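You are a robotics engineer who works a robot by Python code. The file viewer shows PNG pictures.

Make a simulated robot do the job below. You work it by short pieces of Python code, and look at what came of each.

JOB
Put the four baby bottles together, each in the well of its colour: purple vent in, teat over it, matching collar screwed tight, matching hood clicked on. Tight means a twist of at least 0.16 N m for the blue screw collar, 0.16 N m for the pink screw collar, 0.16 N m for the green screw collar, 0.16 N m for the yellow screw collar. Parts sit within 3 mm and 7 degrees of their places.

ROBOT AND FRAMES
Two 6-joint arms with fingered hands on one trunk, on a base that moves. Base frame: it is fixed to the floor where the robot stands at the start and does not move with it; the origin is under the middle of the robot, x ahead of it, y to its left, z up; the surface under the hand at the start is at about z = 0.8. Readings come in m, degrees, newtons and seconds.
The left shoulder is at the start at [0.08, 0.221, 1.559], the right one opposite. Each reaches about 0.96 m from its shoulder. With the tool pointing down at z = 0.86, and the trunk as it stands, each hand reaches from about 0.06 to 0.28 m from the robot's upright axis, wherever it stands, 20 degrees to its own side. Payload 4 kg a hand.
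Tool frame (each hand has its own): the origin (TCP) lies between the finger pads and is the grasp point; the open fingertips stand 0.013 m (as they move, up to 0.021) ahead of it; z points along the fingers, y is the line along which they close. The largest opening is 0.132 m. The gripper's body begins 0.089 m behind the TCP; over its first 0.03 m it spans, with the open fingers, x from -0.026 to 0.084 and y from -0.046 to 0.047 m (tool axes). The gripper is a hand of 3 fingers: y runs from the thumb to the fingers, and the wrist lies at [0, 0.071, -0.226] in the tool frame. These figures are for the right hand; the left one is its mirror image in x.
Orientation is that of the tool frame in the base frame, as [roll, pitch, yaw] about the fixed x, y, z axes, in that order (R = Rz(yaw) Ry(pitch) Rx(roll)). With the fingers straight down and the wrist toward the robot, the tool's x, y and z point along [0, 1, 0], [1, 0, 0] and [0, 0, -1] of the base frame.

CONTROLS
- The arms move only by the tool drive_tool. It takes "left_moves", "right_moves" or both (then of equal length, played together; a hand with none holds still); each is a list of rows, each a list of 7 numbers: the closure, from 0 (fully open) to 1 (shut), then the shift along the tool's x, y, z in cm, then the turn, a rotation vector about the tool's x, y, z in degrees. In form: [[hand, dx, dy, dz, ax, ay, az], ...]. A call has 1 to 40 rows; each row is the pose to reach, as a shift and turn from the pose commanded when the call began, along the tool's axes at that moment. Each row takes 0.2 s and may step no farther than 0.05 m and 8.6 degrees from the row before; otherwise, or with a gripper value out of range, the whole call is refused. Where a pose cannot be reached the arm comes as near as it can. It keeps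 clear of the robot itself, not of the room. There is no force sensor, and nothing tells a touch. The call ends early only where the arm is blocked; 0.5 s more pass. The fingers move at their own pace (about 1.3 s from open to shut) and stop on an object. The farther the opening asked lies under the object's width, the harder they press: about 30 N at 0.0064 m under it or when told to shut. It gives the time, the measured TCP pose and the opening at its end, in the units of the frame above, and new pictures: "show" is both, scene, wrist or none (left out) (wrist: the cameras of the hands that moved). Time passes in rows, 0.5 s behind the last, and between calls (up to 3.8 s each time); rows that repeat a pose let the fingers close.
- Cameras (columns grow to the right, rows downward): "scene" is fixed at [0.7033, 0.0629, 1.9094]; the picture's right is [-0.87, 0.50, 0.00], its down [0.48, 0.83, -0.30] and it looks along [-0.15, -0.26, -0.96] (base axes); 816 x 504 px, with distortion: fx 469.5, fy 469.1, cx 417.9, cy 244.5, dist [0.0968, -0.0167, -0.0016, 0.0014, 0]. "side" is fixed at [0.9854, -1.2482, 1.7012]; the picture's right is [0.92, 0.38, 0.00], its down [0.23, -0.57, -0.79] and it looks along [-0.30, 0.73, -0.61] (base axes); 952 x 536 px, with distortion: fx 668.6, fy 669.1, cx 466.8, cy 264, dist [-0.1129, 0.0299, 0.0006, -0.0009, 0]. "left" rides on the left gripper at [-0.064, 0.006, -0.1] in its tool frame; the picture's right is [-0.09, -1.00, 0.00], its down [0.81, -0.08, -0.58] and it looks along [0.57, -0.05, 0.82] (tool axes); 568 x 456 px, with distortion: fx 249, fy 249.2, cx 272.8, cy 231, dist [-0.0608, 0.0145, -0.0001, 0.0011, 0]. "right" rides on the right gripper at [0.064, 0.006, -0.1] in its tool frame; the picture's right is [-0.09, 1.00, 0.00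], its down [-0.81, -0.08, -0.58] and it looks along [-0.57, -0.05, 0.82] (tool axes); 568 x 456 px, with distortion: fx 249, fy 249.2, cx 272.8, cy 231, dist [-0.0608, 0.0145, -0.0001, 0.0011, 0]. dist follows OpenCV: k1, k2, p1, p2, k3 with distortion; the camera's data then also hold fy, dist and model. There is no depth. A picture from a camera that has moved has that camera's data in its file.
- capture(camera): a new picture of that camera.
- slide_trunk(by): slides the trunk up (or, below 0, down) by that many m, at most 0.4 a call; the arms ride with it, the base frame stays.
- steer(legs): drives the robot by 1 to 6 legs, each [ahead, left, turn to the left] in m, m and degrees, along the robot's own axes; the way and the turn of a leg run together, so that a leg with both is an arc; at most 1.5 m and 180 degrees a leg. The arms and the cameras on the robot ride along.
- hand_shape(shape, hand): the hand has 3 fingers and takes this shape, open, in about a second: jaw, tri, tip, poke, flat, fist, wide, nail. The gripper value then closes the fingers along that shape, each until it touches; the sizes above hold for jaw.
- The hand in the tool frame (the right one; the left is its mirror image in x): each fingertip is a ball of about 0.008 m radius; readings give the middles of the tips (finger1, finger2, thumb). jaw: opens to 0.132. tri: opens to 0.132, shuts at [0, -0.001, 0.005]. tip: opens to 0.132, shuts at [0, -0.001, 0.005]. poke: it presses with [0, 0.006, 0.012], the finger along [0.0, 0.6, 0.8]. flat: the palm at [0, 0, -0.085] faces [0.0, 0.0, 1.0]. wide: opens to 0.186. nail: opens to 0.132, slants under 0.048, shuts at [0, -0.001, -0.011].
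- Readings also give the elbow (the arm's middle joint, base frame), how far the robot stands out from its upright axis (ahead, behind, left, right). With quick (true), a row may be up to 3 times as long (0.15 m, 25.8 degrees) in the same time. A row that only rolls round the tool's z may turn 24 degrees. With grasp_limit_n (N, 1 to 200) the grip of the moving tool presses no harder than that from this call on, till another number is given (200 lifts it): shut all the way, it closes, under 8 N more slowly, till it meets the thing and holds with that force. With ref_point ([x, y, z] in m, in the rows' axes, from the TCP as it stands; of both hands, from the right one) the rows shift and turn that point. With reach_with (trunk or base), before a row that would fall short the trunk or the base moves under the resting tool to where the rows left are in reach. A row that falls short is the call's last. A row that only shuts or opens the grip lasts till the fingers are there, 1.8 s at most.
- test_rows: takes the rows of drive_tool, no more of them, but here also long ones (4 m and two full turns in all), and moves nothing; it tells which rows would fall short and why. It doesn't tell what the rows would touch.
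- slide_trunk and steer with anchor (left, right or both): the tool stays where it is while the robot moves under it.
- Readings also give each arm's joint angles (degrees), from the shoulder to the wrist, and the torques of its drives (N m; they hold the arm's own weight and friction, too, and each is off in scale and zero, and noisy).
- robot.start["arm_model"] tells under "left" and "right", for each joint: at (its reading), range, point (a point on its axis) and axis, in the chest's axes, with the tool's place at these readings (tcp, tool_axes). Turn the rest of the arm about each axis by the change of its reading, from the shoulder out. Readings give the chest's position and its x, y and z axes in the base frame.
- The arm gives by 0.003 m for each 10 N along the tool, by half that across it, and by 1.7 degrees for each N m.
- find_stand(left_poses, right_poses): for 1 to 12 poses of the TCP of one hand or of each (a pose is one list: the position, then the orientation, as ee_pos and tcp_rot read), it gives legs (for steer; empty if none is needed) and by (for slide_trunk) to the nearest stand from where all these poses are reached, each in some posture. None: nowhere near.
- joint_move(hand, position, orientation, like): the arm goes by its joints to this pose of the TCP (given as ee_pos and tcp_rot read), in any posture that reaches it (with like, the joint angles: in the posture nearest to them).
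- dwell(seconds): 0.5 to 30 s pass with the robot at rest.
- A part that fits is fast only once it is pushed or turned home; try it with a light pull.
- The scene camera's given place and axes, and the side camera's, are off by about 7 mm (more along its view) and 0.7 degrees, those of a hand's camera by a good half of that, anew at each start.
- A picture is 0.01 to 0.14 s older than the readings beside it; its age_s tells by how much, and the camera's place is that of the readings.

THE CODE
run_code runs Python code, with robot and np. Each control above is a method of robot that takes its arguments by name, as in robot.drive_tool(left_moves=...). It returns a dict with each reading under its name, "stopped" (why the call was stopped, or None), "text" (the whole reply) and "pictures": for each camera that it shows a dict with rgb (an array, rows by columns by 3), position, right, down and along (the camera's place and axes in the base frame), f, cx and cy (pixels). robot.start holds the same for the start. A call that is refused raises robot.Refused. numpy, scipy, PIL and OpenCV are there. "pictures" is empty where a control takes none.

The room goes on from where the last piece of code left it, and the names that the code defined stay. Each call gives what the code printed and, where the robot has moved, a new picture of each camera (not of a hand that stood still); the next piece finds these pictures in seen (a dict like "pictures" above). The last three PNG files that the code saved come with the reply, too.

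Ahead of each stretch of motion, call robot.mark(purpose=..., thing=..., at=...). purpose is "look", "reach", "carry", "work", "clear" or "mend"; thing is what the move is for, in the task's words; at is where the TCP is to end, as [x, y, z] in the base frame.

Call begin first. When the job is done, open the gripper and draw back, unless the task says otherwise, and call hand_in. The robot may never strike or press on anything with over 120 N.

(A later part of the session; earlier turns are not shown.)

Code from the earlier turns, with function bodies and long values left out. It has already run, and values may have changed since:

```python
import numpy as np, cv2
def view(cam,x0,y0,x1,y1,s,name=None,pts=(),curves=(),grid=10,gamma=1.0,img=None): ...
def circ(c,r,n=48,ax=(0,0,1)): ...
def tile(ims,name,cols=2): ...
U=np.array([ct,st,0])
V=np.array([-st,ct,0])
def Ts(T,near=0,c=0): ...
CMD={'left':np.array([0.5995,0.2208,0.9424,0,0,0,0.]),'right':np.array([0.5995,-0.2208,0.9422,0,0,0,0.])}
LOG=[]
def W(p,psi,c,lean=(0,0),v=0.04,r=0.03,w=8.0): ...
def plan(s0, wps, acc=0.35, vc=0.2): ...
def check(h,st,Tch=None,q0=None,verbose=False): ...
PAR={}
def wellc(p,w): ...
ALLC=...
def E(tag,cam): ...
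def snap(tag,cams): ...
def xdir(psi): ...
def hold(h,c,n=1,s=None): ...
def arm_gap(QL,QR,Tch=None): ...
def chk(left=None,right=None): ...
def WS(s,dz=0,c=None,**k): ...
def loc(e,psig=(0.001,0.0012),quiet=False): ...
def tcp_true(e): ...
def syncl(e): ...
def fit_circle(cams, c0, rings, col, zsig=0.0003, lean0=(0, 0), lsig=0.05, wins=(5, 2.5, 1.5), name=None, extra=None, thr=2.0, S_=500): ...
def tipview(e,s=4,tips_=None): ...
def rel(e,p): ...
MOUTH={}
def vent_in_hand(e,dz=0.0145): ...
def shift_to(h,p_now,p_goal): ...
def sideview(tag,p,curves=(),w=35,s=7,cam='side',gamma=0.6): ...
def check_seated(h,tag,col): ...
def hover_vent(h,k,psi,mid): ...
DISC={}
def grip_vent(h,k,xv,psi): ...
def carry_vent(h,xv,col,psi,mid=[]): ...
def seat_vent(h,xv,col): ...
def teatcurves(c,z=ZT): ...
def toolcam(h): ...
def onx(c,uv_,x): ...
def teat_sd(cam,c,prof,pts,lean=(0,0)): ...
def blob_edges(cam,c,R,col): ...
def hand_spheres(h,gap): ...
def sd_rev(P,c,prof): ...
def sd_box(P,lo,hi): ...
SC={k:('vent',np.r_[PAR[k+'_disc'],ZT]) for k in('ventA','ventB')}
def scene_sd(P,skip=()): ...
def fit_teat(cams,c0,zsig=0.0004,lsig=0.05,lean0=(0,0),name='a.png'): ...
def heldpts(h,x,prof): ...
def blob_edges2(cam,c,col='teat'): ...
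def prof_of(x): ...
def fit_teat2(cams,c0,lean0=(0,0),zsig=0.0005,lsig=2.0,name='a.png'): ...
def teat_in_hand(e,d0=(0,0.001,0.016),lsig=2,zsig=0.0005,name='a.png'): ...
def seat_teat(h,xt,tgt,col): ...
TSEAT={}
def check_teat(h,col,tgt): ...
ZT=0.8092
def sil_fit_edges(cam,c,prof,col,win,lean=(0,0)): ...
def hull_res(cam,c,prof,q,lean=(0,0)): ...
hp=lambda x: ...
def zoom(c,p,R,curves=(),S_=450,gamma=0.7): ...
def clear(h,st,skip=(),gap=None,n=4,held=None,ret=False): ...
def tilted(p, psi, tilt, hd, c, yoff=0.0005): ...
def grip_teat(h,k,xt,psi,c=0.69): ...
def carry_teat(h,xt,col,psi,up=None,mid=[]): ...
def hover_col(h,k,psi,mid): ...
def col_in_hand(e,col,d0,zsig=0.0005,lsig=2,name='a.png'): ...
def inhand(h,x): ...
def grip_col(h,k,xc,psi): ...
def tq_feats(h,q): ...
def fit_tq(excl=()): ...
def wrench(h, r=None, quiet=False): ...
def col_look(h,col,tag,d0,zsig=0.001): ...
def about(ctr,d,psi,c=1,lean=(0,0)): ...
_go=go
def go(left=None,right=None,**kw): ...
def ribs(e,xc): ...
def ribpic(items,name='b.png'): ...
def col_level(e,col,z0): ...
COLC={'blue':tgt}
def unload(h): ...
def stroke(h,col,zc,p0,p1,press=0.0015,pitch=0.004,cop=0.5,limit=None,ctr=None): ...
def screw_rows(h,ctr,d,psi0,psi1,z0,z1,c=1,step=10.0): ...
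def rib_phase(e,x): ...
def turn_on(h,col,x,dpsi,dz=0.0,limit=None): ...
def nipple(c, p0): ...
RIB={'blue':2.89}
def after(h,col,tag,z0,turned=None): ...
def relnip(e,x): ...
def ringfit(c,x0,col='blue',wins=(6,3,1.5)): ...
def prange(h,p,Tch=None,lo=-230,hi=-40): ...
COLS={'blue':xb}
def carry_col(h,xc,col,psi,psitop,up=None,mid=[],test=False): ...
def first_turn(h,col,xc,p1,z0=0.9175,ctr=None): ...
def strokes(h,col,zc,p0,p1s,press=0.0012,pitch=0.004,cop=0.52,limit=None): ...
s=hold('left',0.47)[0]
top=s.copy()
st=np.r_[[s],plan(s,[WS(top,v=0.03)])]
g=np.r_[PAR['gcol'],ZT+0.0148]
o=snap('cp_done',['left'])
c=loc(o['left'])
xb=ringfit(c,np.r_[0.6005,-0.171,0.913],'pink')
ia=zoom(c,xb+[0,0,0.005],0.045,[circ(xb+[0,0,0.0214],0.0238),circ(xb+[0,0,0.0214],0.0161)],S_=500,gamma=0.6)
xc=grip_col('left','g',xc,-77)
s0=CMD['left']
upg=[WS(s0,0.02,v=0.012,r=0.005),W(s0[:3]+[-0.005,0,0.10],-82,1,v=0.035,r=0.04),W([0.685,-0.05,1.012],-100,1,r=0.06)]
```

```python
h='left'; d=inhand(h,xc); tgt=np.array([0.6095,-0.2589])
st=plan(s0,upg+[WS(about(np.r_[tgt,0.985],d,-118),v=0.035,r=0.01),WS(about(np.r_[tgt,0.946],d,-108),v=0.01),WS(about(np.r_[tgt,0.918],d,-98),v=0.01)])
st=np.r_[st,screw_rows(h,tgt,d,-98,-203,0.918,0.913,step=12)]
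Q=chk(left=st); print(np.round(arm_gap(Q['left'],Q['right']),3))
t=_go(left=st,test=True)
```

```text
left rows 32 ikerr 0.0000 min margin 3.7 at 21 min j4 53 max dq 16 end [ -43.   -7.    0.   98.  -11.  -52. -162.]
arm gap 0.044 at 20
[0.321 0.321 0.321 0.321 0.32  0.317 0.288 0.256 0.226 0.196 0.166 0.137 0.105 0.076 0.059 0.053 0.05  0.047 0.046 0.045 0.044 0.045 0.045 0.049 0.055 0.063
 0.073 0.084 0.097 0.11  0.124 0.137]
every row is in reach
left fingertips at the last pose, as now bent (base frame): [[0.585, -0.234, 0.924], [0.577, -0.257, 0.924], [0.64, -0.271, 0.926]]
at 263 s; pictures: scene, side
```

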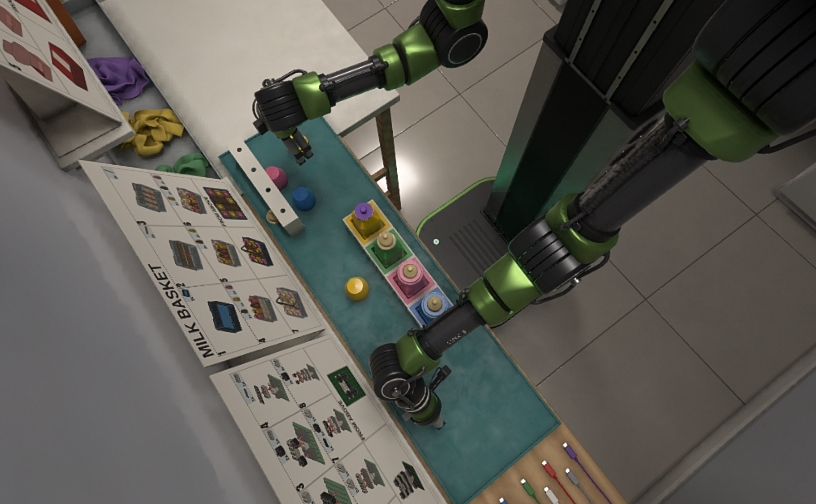

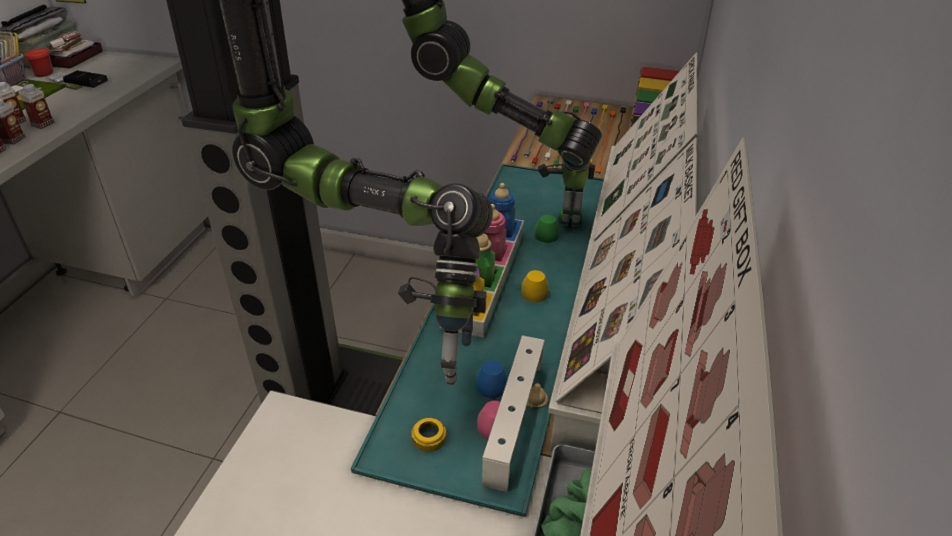

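```python
xc,tgt=carry_col('left',xc,'green',-108,-118,up=upg); print(xc,tgt)
```

```text
left rows 19 ikerr 0.0000 min margin 5.0 at 18 min j4 53 max dq 9 end [ -49.    7.    0.   88.  -38. -110.  -73.]
arm gap 0.046 at 18
[('teat_green', 12.9, 'held', 18.0), ('ghood', 16.5, 'tip', 0.0), ('ventB', 21.6, 'held', 18.0), ('greenbot', 22.2, 'held', 18.0)]
left t 266.9 meas [ 0.6116 -0.2564  0.9626] psi -108.2 err mm [1.5 1.8 2.9] deg [-0.2  -0.09  0.03] gap 0.0481 q [-49.6, 6.2, 0.0, 89.8, -38.3, -110.6, -73.8] tq [-0.08, 12.27, 1.69, 5.84, -0.39, 0.04, 0.0]
loc cgreen_near left 108 med 0.26 dpos mm [-0.3  -1.21  0.92] [ 0.01 -0.02  0.03]
syncl left [-1.9 -0.9  2.9] [-0.23 -0.09  0.02]
green circle [ 0.6087 -0.2599  0.9489 -0.2899 -1.9261] med 0.25 [52, 37]
collar in tool [ 0.64  0.61 13.75]
collar-tgt [-0.8962 -0.951 ]
[ 0.6087 -0.2599  0.9489 -0.2899 -1.9261] [ 0.6095 -0.2589]
at 267 s; pictures: scene, left, side, a.png
```

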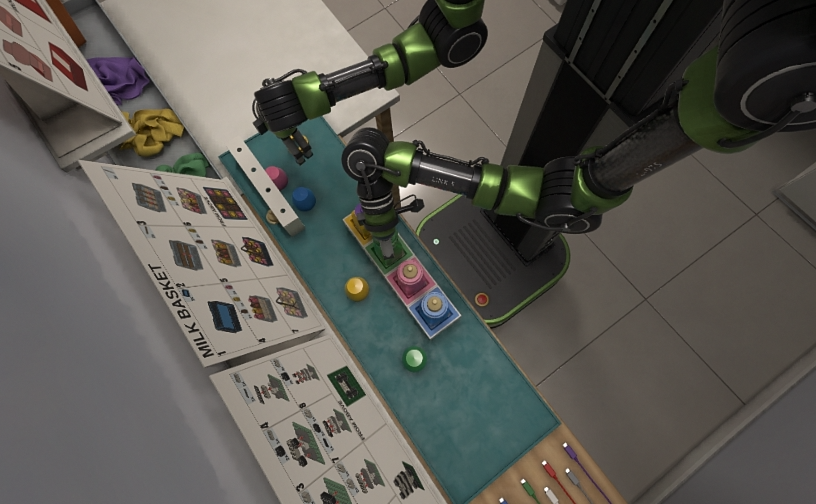

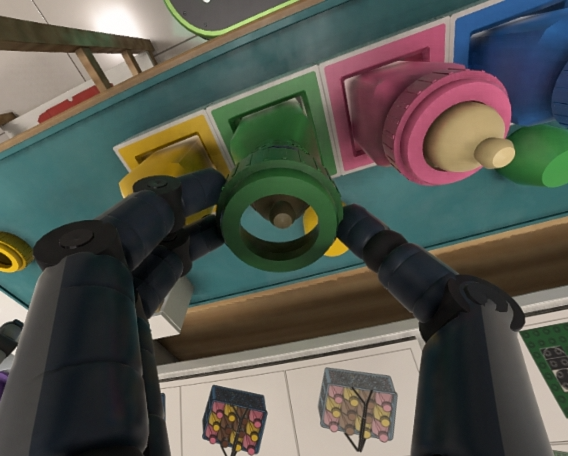

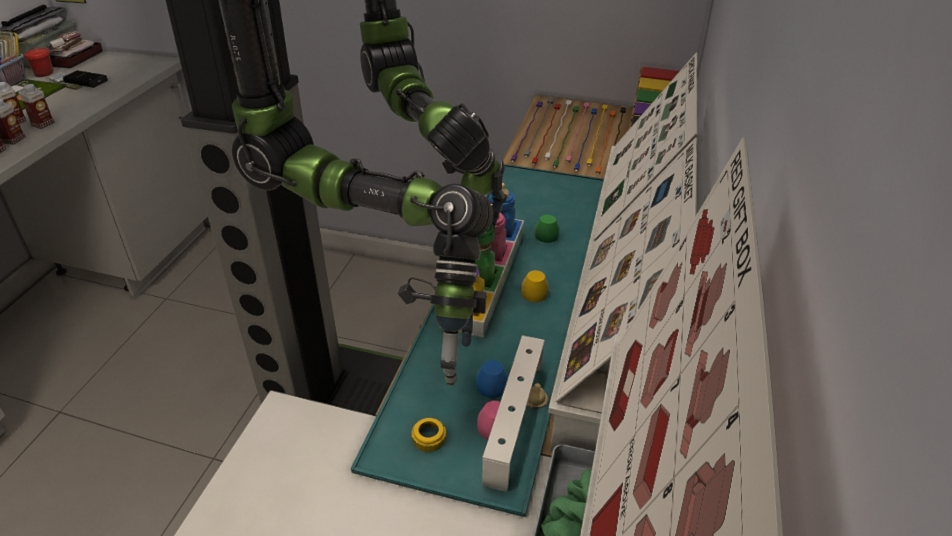

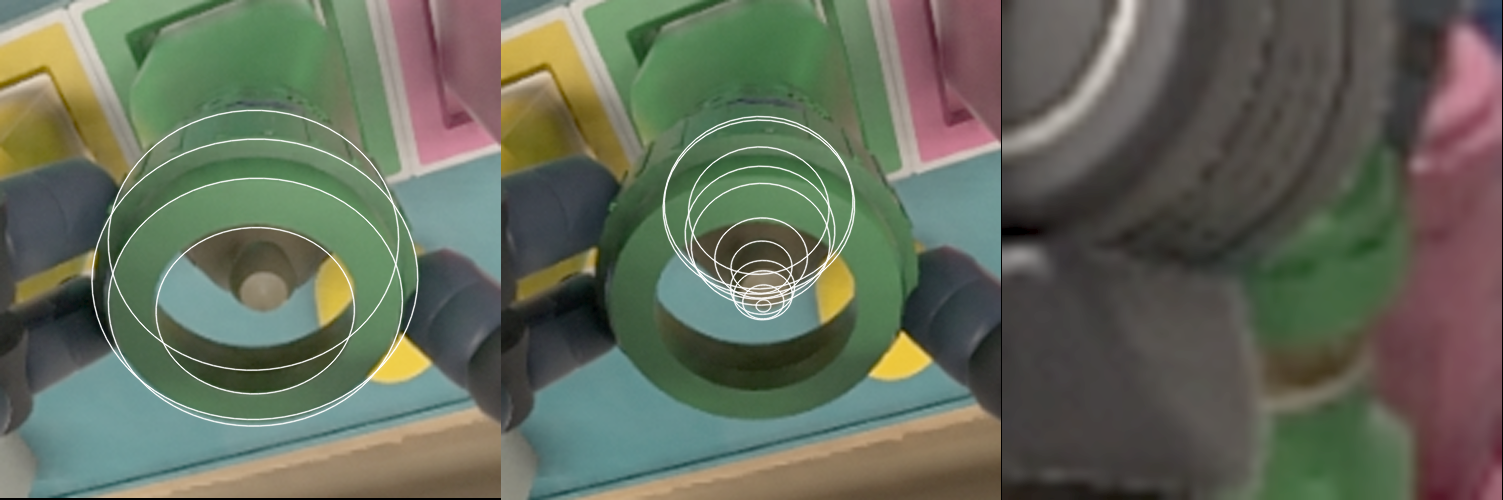

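```python
COLC['green']=tgt.copy(); d=inhand(h,xc); print(d)
s1=about(np.r_[tgt,0.9385],d,-105); s2=about(np.r_[tgt,0.9215],d,-98)
st=plan(CMD[h],[WS(s1,v=0.006,r=0.002),WS(s2,v=0.005)]); check(h,st)
r=go(left=st)
xc=col_look(h,'green','cg1',d); print((xc[:2]-tgt)*1e3, relnip(E('cg1',h),xc))
```

```text
[0.0006 0.0006 0.0138]
left rows 6 ikerr 0.0000 min margin 3.2 at 5 min j4 82 max dq 2 end [ -48.    9.    0.   82.  -35. -112.  -63.]
left t 268.6 meas [ 0.6109 -0.2562  0.9338] psi -98.1 err mm [ 1.9  2.  -1.5] deg [-0.1   0.1  -0.01] gap 0.0481 q [-48.7, 8.2, 0.0, 82.6, -34.9, -112.0, -62.7] tq [0.38, 13.3, 1.84, 6.03, -0.41, -0.22, 0.04]
syncl left [ 2.7  0.2 -1.3] [-0.07  0.01  0.08]
green circle [ 0.6126 -0.259   0.9207 -0.8363 -3.1804] med 0.33 [46, 34]
collar in tool [ 1.01  0.76 13.24]
wrench left F [ 0.5 -0.2  0.1] Mz 0.096 (se Fz 1.1 Mz 0.078) dtq [ 0.36  0.91 -0.12 -0.04  0.05  0.11]
[ 3.002  -0.0487] (np.float64(0.9588395862022556), np.float64(38.09187546639692))
at 269 s; pictures: scene, left, side, a.png
```

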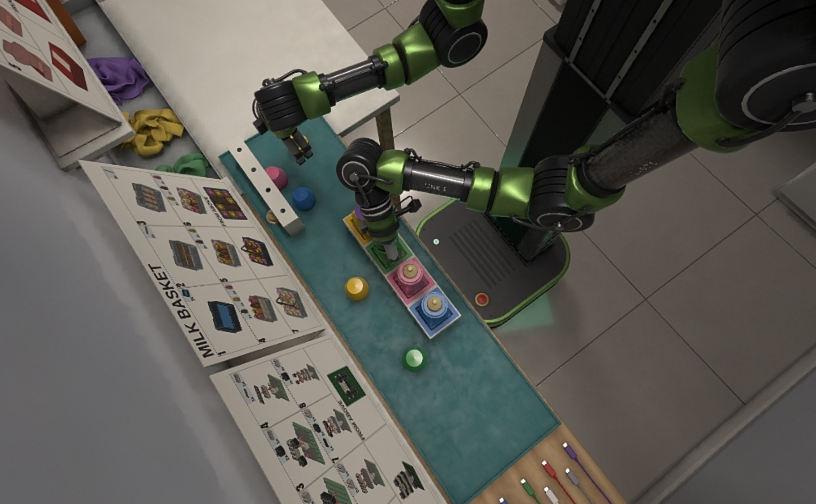

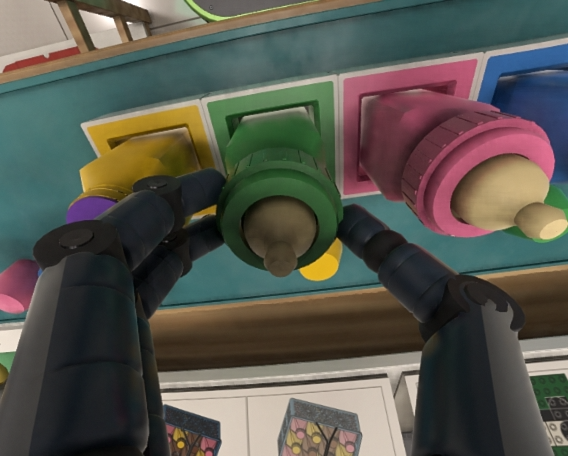

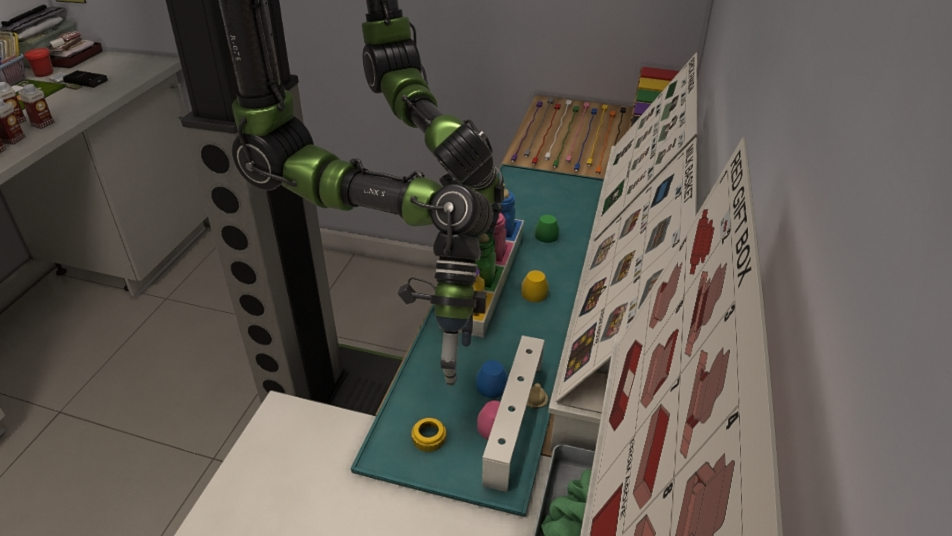

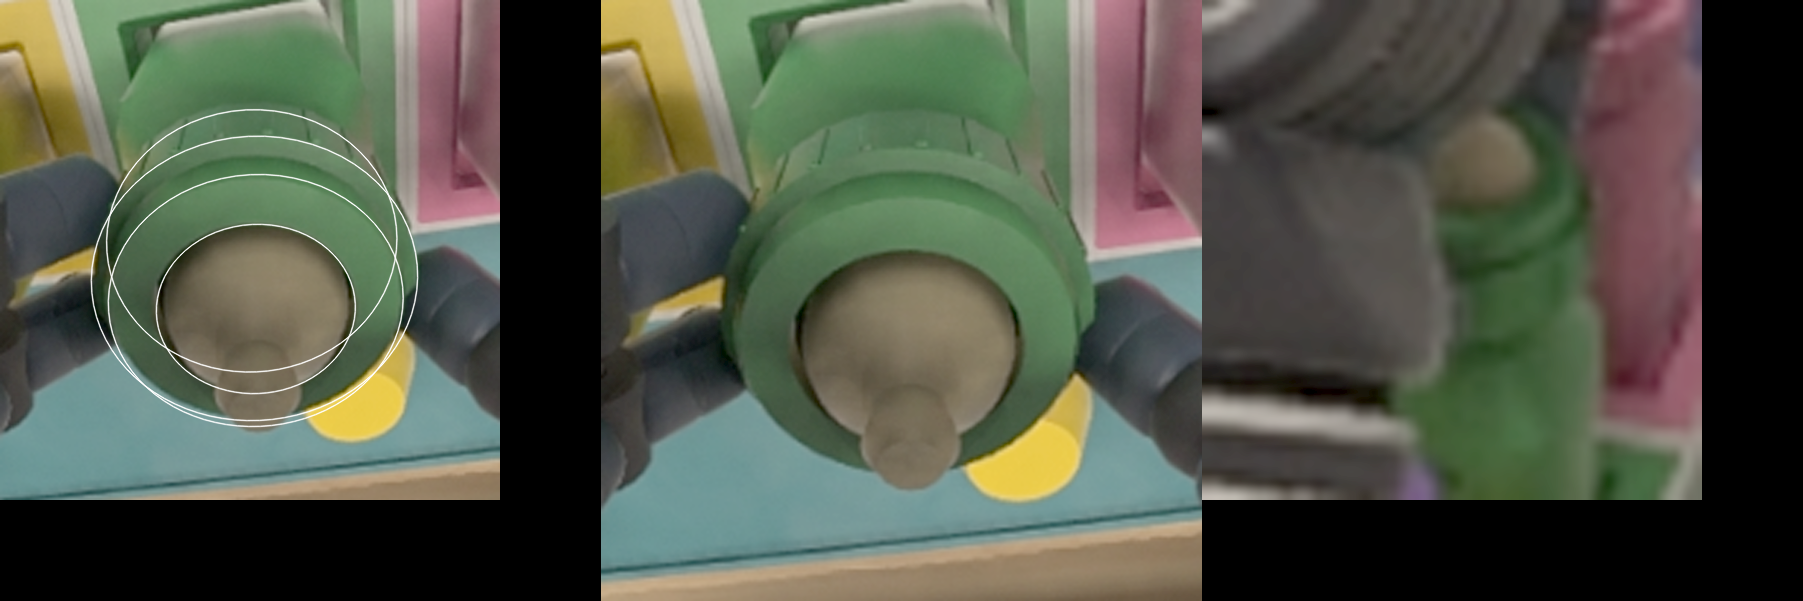

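```python
e=E('cg1',h); c=loc(e); e0=E('cgreen_near',h); c0=loc(e0)
print(Ts(tcp_true(e),-98),Ts(tcp_true(e0),-108))
x1=ringfit(c,xc,'green'); print(x1,rel(e,x1),relnip(e,x1))
def wellcurves(cols=('blue','pink','green','yellow')):
    out=[]
    for col in cols:
        w=wellc(PAR,col); 
        for hw in(0.044,):
            out.append(np.array([np.r_[w[:2]+hw*(a*U[:2]+b*V[:2]),0.848] for a,b in[(-1,-1),(1,-1),(1,1),(-1,1),(-1,-1)]]))
    return out
def dense(cv,n=12): return np.concatenate([np.linspace(cv[i],cv[i+1],n) for i in range(len(cv)-1)])
tile([view(cc,60,20,520,300,2.2,curves=[dense(k) for k in wellcurves()],grid=0,gamma=0.7) for cc in(c,c0)],'a.png',1)
```

```text
loc cg1 left 185 med 0.19 dpos mm [ 0.16 -1.05 -0.62] [-0.01 -0.05  0.08]
loc cgreen_near left 108 med 0.26 dpos mm [-0.3  -1.21  0.92] [ 0.01 -0.02  0.03]
[  0.6117  -0.2581   0.934  -98.0744   0.0119   0.0804   0.    ] [   0.6082   -0.2591    0.9626 -108.2254   -0.0917    0.0163    0.    ]
[ 0.6119 -0.2588  0.9192] [ 0.36  0.67 14.74] (np.float64(0.959493444403429), np.float64(40.24961090461665))
at 269 s; pictures: a.png
```

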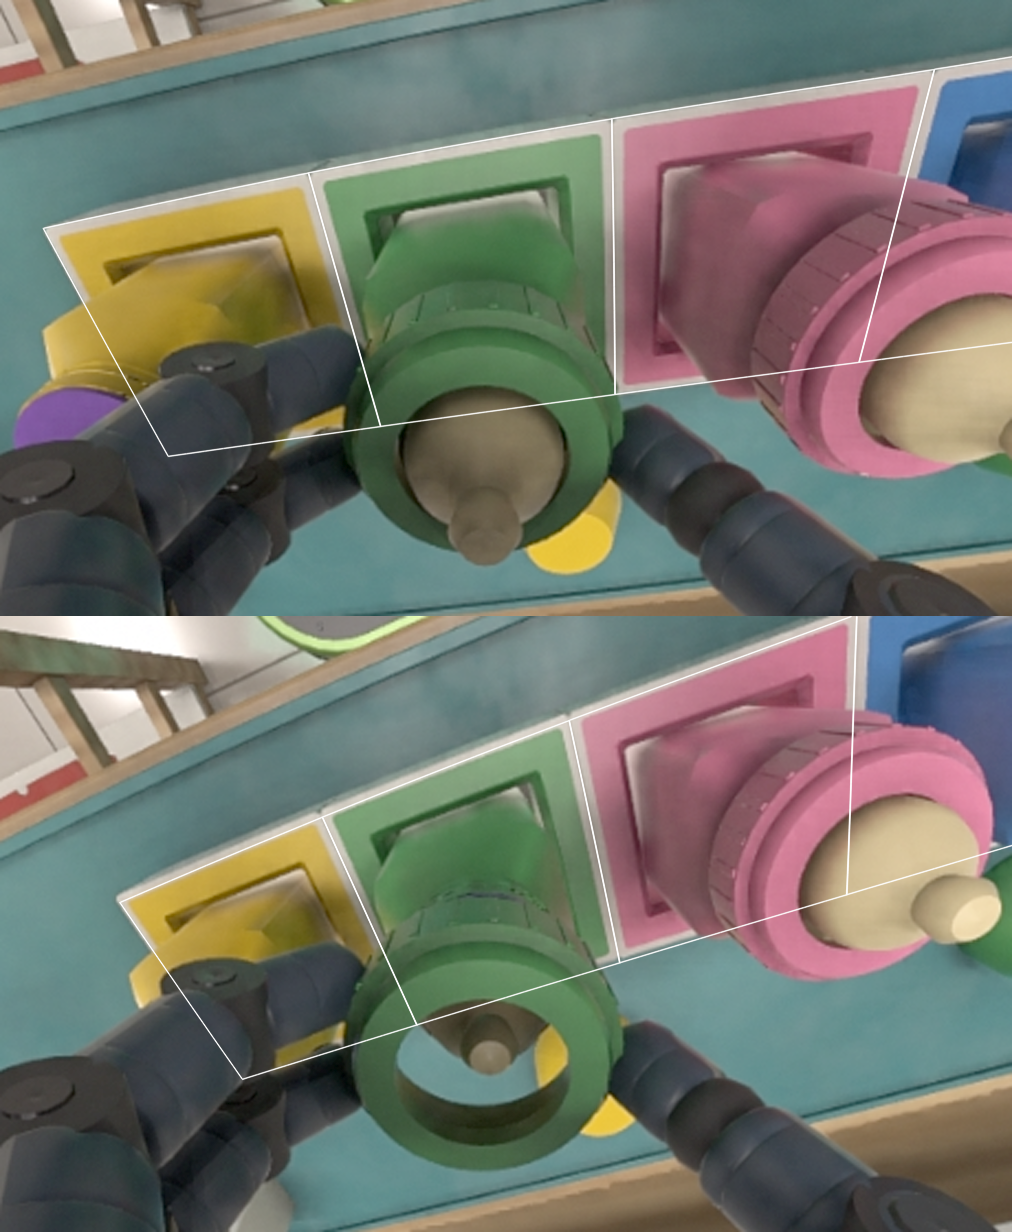

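```python
syncl(e); xc=np.r_[0.5*(x1[:3]+xc[:3])]; print(xc,inhand(h,xc))
COLC['green']=np.array([0.6103,-0.2586])
RIB['green']=rib_phase(E('cg1',h),xc)[0]
r=first_turn(h,'green',xc,-203,z0=0.9177)
x=after(h,'green','cg2',0.918,turned=105); print(relnip(E('cg2',h),x))
```

```text
syncl left [0. 0. 0.] [0. 0. 0.]
[ 0.6122 -0.2589  0.92  ] [0.0007 0.0007 0.014 ]
left rows 12 ikerr 0.0000 min margin 3.7 at 0 min j4 81 max dq 16 end [ -42.   -7.    0.   99.  -11.  -53. -163.]
arm gap 0.046 at 0
clear left [('ventB', 4.7, 'tip', 5.0), ('col_pink', 14.9, 'tip', 1.0), ('yellowbot', 20.0, 'tip', 1.5), ('ventA', 20.7, 'tip', 1.5)]
left t 271.7 meas [ 0.6102 -0.257   0.9332] psi -202.7 err mm [-1.   1.3  2.7] deg [ 0.3  -0.32 -0.51] gap 0.0481 q [-42.6, -8.2, 0.0, 100.4, -11.1, -53.0, -162.6] tq [1.15, 7.59, 1.45, 5.95, -0.49, 0.46, -0.24]
syncl left [-0.5  2.3  1.4] [ 0.36 -0.39 -0.46]
collar [ 0.6109 -0.2554  0.9188] in tool [-0.56  0.14 13.16] rib 11.0 (0.29) slip mod 15: 2.7
wrench left F [ 1.8  0.5 -2.6] Mz -0.045 (se Fz 1.4 Mz 0.092) dtq [ 0.37  0.93 -1.22 -0.35 -0.01 -0.17]
(np.float64(0.9581921109959289), np.float64(39.429622156048616))
at 272 s; pictures: scene, left, side, a.png
```

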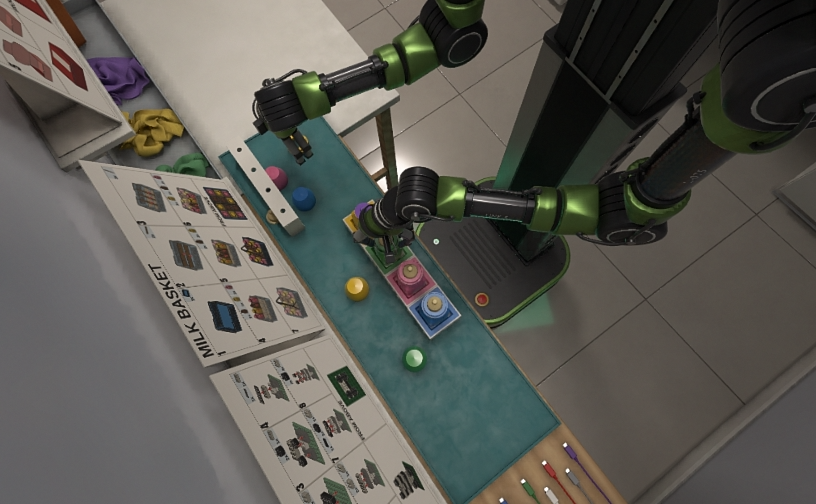

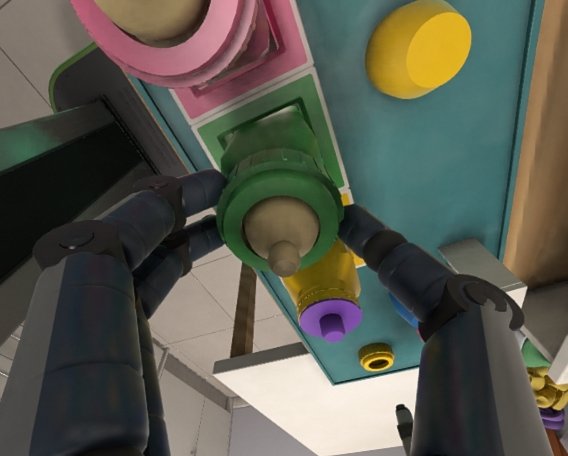

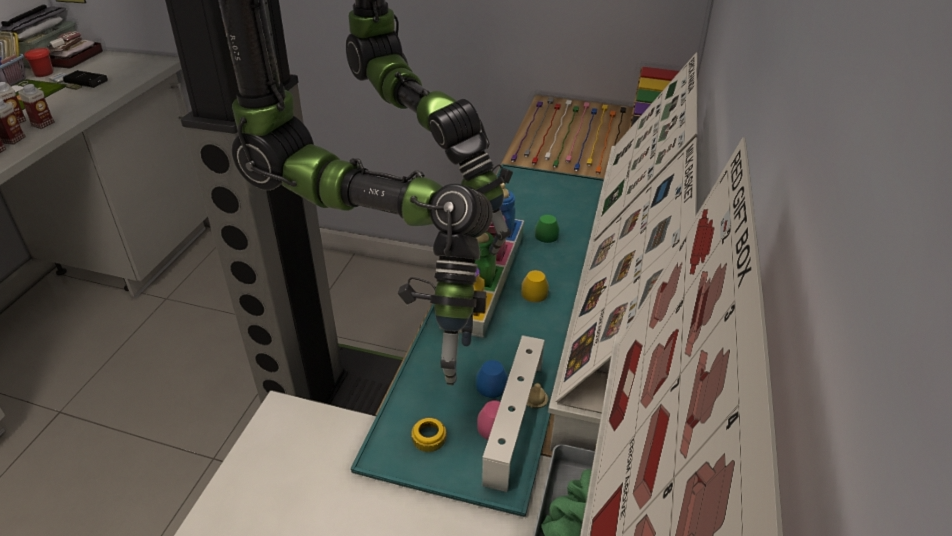

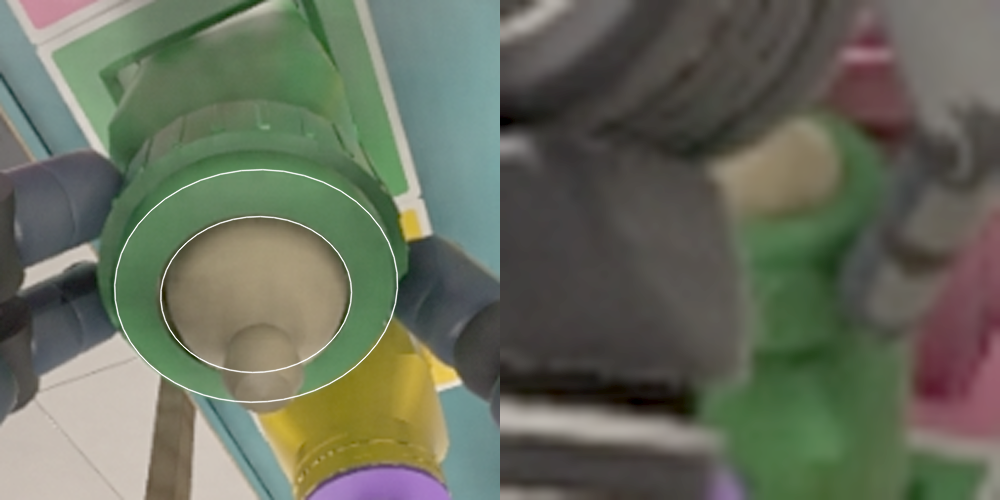

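```python
unload(h); COLC['green']=np.array([0.6098,-0.2572])
r=strokes(h,'green',0.9185,-98,[-203,-203])
x=after(h,'green','cg3',0.9163,turned=210); print(relnip(E('cg3',h),x))
```

```text
38 rows
[('col_pink', 9.9, 'tip', 26.0), ('yellowbot', 16.2, 'tip', 26.0), ('ventA', 16.8, 'tip', 26.0)]
left t 283.9 meas [ 0.6108 -0.2569  0.9293] psi -203.1 err mm [0.5 0.5 0. ] deg [-0.1   0.26  0.11] gap 0.0485 q [-42.8, -7.7, 0.0, 99.6, -11.0, -53.4, -162.9] tq [1.11, 8.35, 0.82, 6.6, -0.36, 0.5, -0.23]
syncl left [ 0.1  0.6 -0.2] [-0.01  0.29  0.2 ]
collar [ 0.6105 -0.2564  0.9166] in tool [-0.38 -0.04 12.41] rib 10.1 (0.31) slip mod 15: -0.9
wrench left F [ 1.2  0.4 -1.2] Mz -0.104 (se Fz 1.4 Mz 0.091) dtq [ 0.33  1.05 -0.68 -0.22  0.03 -0.17]
(np.float64(0.9591765549813418), np.float64(42.53034486363716))
at 284 s; pictures: scene, left, side, a.png
```

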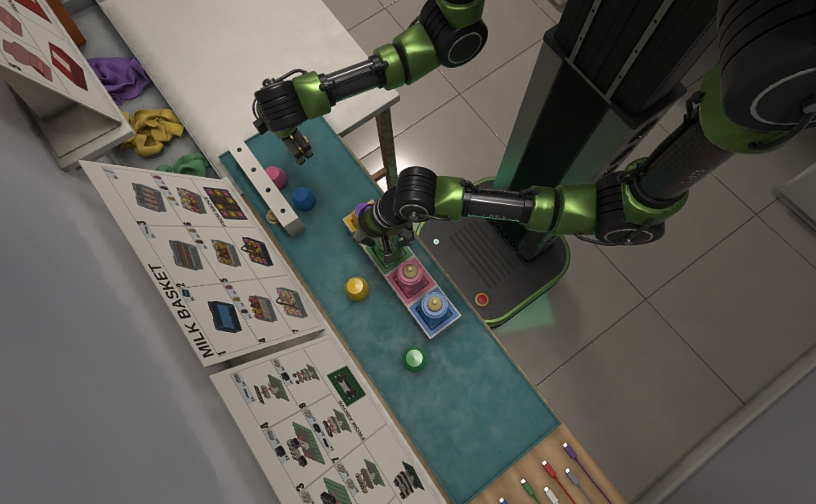

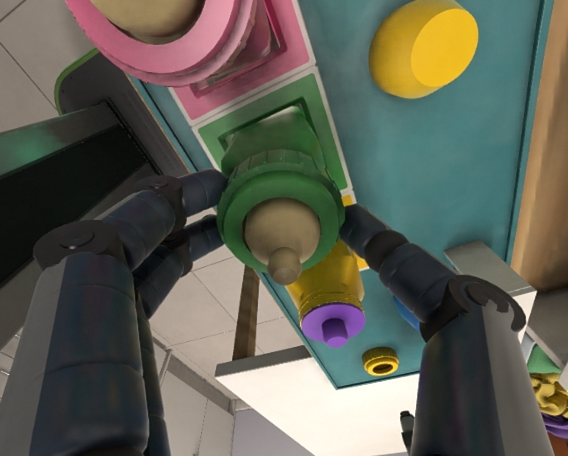

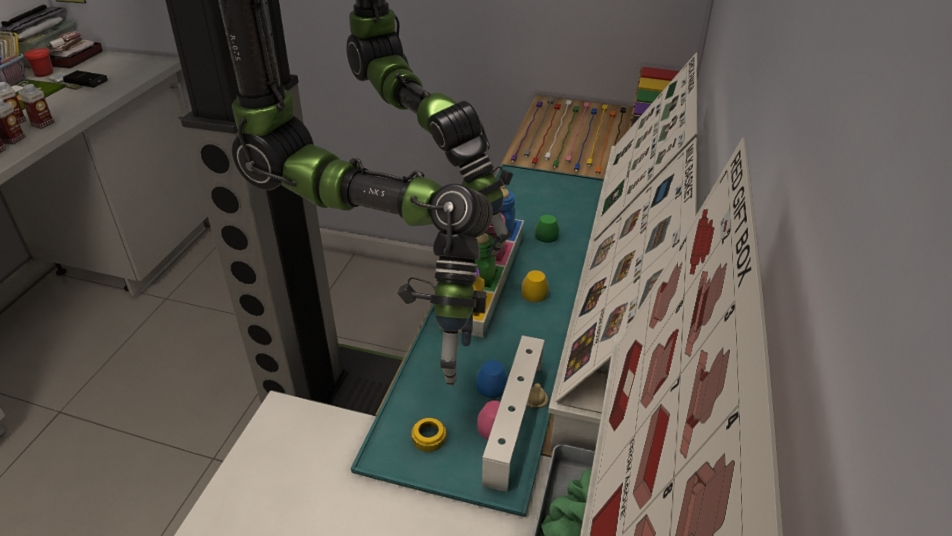

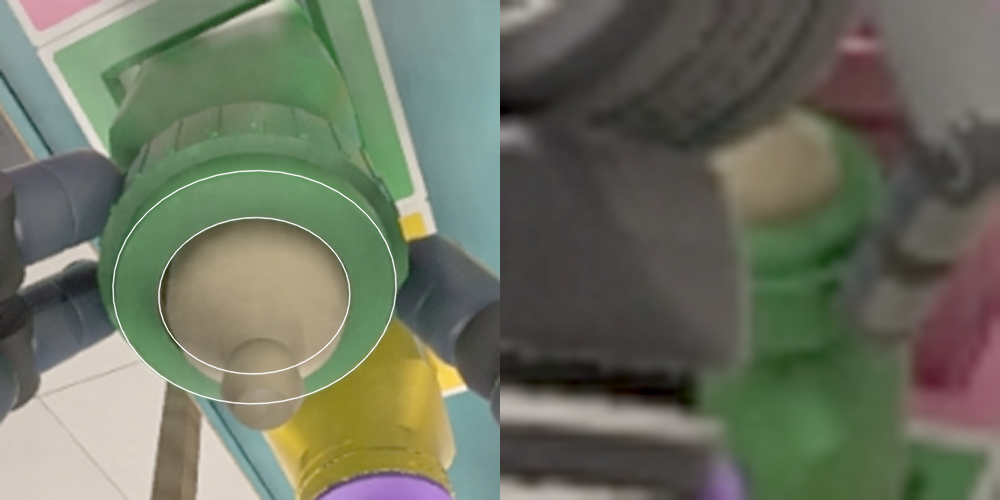

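```python
COLC['green']=np.array([0.6097,-0.2574])
r=strokes(h,'green',0.9168,-98,[-203,-203])
x=after(h,'green','cg4',0.9143,turned=210); print(relnip(E('cg4',h),x))
```

```text
39 rows
[('col_pink', 9.2, 'tip', 27.0), ('yellowbot', 15.2, 'tip', 27.0), ('ventA', 15.8, 'tip', 27.0)]
left t 296.4 meas [ 0.6092 -0.2582  0.9291] psi -202.9 err mm [-1.  -0.6  1.5] deg [ 0.1   0.01 -0.22] gap 0.0491 q [-43.0, -7.9, 0.0, 99.6, -11.5, -53.0, -162.1] tq [0.4, 6.35, 1.23, 6.81, -0.1, 0.55, -0.14]
syncl left [-0.4  0.   0.5] [ 0.21  0.05 -0.11]
collar [ 0.6101 -0.2566  0.9141] in tool [-0.94  0.14 13.97] rib 13.7 (0.06) slip mod 15: 3.6
wrench left F [ 0.4 -0.5 -1.6] Mz -0.133 (se Fz 1.4 Mz 0.092) dtq [-0.38 -0.69 -0.42  0.04  0.08 -0.08]
(np.float64(0.958774718659688), np.float64(44.66409222252932))
at 296 s; pictures: scene, side, a.png
```

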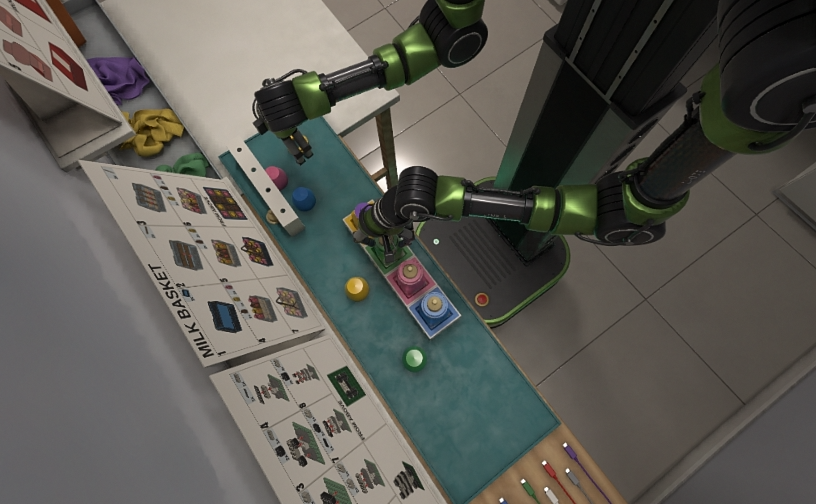

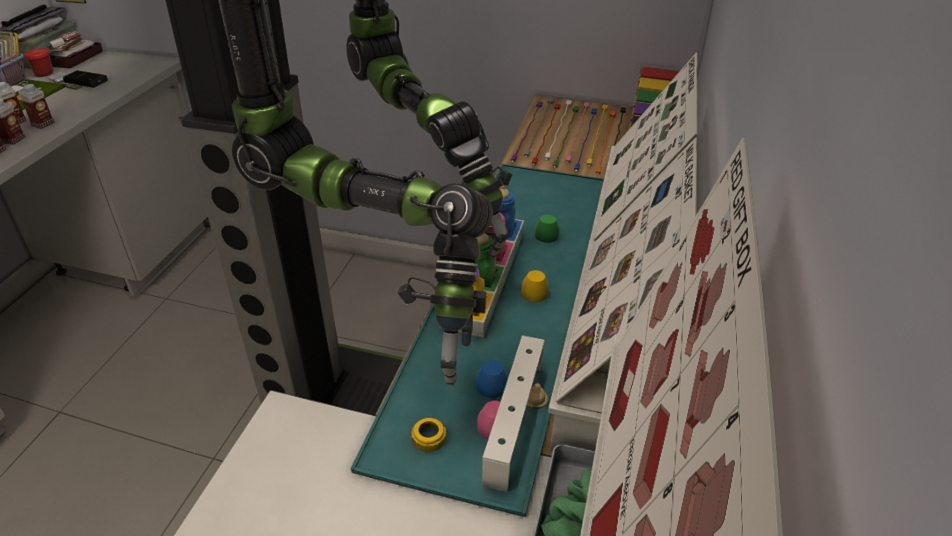

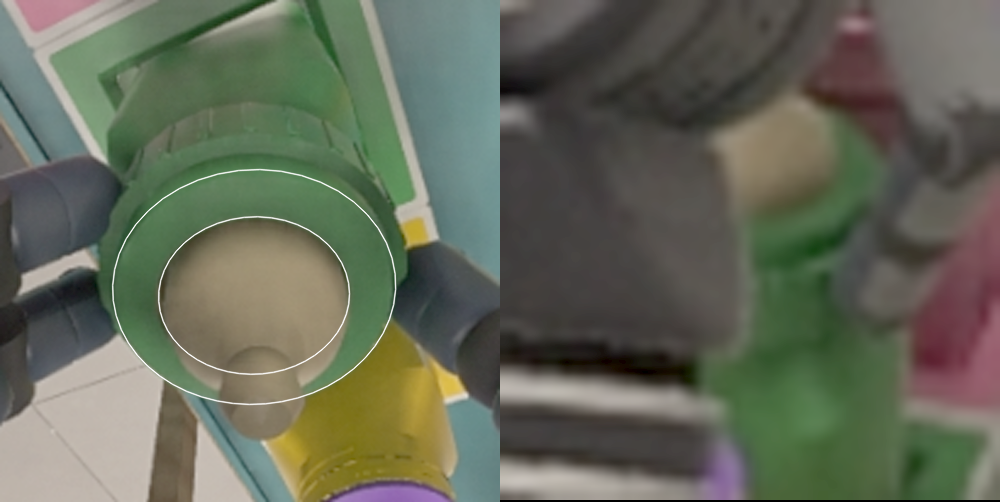

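```python
unload(h); COLC['green']=np.array([0.6097,-0.2578])
r=strokes(h,'green',0.9141,-108,[-185],limit=15,press=0.0008); print(r['left_fingertips'])
x=after(h,'green','cg5',0.9133,turned=77); print(relnip(E('cg5',h),x))
```

```text
17 rows
[('col_pink', 13.5, 'tip', 7.0), ('yellowbot', 15.3, 'tip', 7.0), ('ventA', 15.9, 'tip', 7.0)]
left t 302.3 meas [ 0.6098 -0.2614  0.9274] psi -184.9 err mm [-0.4 -3.6  0.7] deg [ 0.1  -0.2   0.02] gap 0.0432 q [-46.5, -6.1, 0.0, 97.6, -25.4, -59.7, -137.5] tq [3.43, 6.28, 1.23, 5.83, -2.77, -0.47, -1.38]
[[-0.0126, 0.0331, 0.006], [0.0118, 0.021, 0.0024], [-0.0001, -0.0303, 0.0032]]
syncl left [-0.6 -4.4  1.1] [ 0.36 -0.44  0.11]
collar [ 0.6112 -0.2543  0.9121] in tool [-8.19 -0.88 15.67] rib 14.8 (0.10) slip mod 15: 3.1
wrench left F [5.  9.5 0.3] Mz -0.439 (se Fz 1.4 Mz 0.084) dtq [ 2.72 -1.43 -1.2  -2.45 -0.83 -1.31]
(np.float64(0.9523443076141366), np.float64(40.205444553661266))
at 302 s; pictures: scene, left, side, a.png
```

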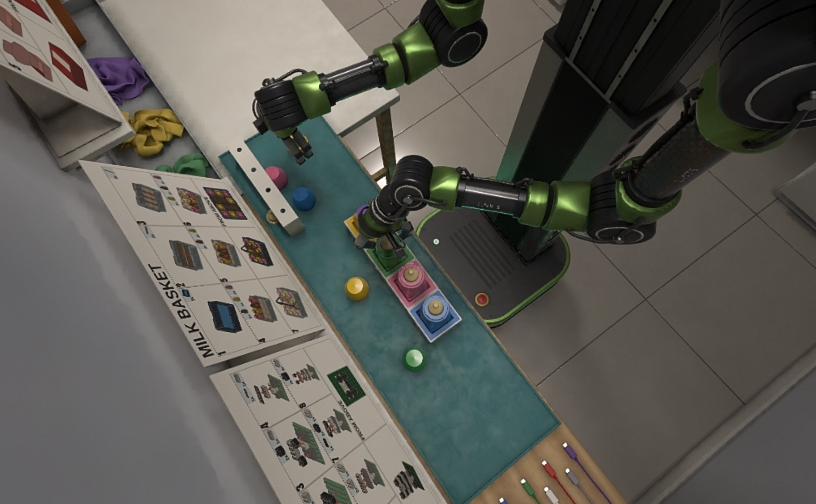

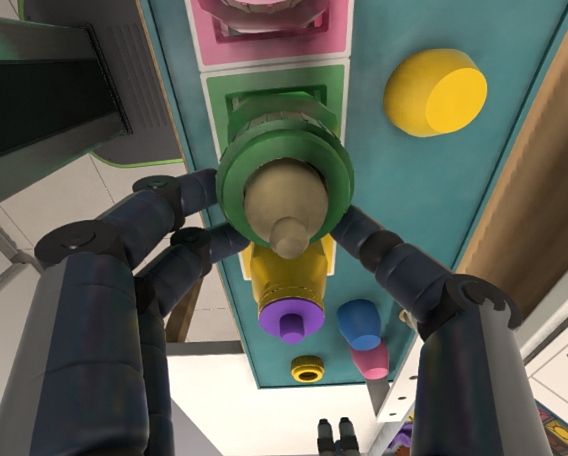

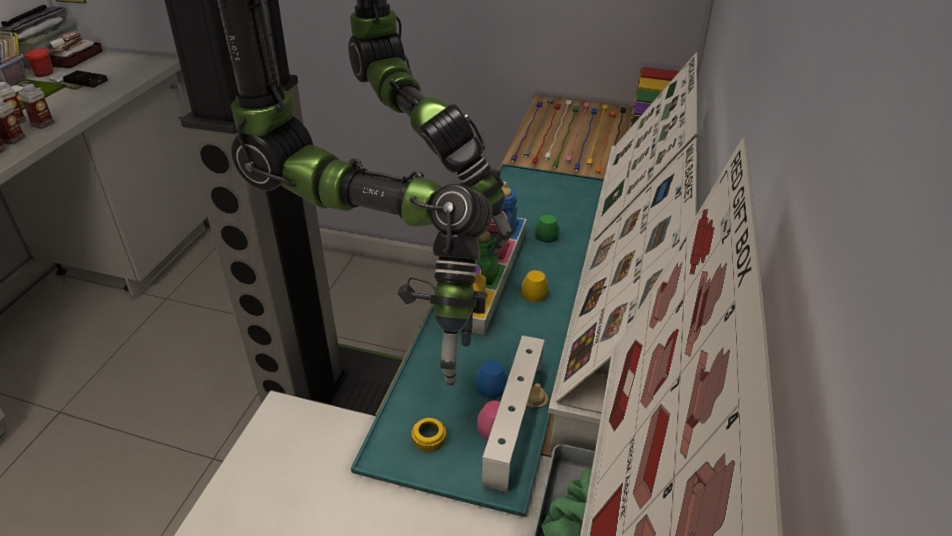

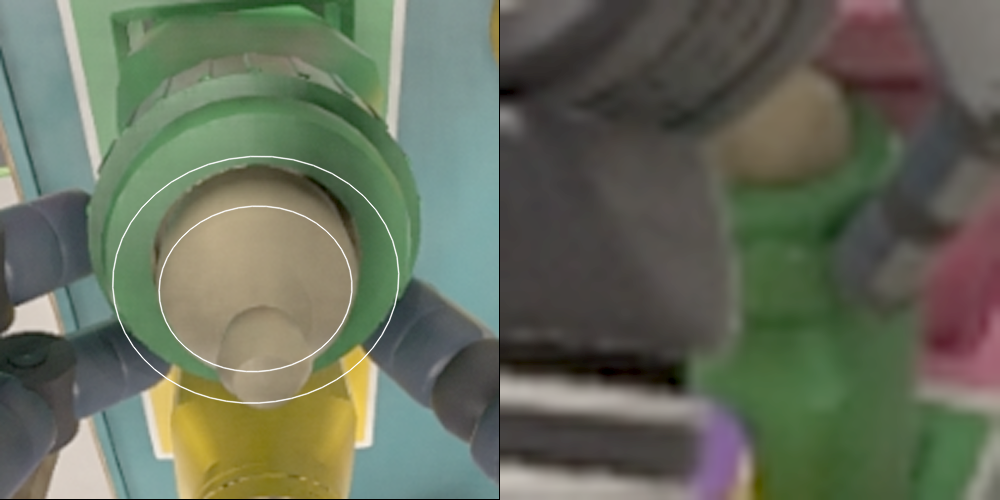

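```python
CMD['left']=LOG[-1][1]['left'].copy(); print(CMD['left'])
s=hold('left',0.45)[0]; top=s.copy(); top[2]+=0.062; top[1]+=0.004
st=np.r_[[s],plan(s,[WS(top,v=0.03)])]
check('left',st)
robot.mark(purpose='clear',thing='green screw collar',at=top[:3].tolist())
r=go(left=st,grasp_limit_n=9)
o=snap('cg_done',['left','scene','side','right'])
print(PAR['wells']); print(ALLC)
```

```text
[   0.6102   -0.2578    0.9267 -185.        0.        0.        1.    ]
left rows 5 ikerr 0.0000 min margin 28.3 at 4 min j4 97 max dq 4 end [ -45.   -6.    0.  108.  -23.  -69. -144.]
left t 304.8 meas [ 0.6101 -0.2543  0.9899] psi -185.3 err mm [-0.1 -0.5  1.2] deg [-0.3   0.1  -0.01] gap 0.0725 q [-45.8, -6.9, 0.0, 108.6, -23.0, -68.6, -143.5] tq [0.25, 8.86, 1.54, 6.77, -0.1, 0.32, -0.13]
[ 0.6002 -0.1706  6.2714  0.088   0.0409  0.0309]
[('blue', 0), ('blue', 1), ('blue', 2), ('blue', 3), ('blue', 4), ('blue', 5), ('blue', 6), ('blue', 7), ('pink', 0), ('pink', 1), ('pink', 2), ('pink', 3), ('pink', 4), ('pink', 5), ('pink', 6), ('pink', 7), ('green', 0), ('green', 1), ('green', 2), ('green', 3), ('green', 4), ('green', 5), ('green', 6), ('green', 7), ('yellow', 0), ('yellow', 1), ('yellow', 2), ('yellow', 3), ('yellow', 4), ('yellow', 5), ('yellow', 6), ('yellow', 7), ('ycol', 0), ('ycol', 1), ('pcol', 0), ('pcol', 1), ('gcol', 0), ('gcol', 1), ('bcol', 0), ('bcol', 1), ('ybot', 0), ('ybot', 1), ('pbot', 0), ('pbot', 1), ('bbot', 0), ('bbot', 1), ('gbot', 0), ('gbot', 1), ('hole1', 0), ('hole2', 0), ('hole3', 0), ('hole4', 0), ('ventA_disc', 0), ('ventB_disc', 0), ('ventC_disc', 0), ('ventD_disc', 0), ('yhood', 0), ('bhood', 0), ('ghood', 0), ('phood', 0)]
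at 305 s; pictures: scene, left, side
```

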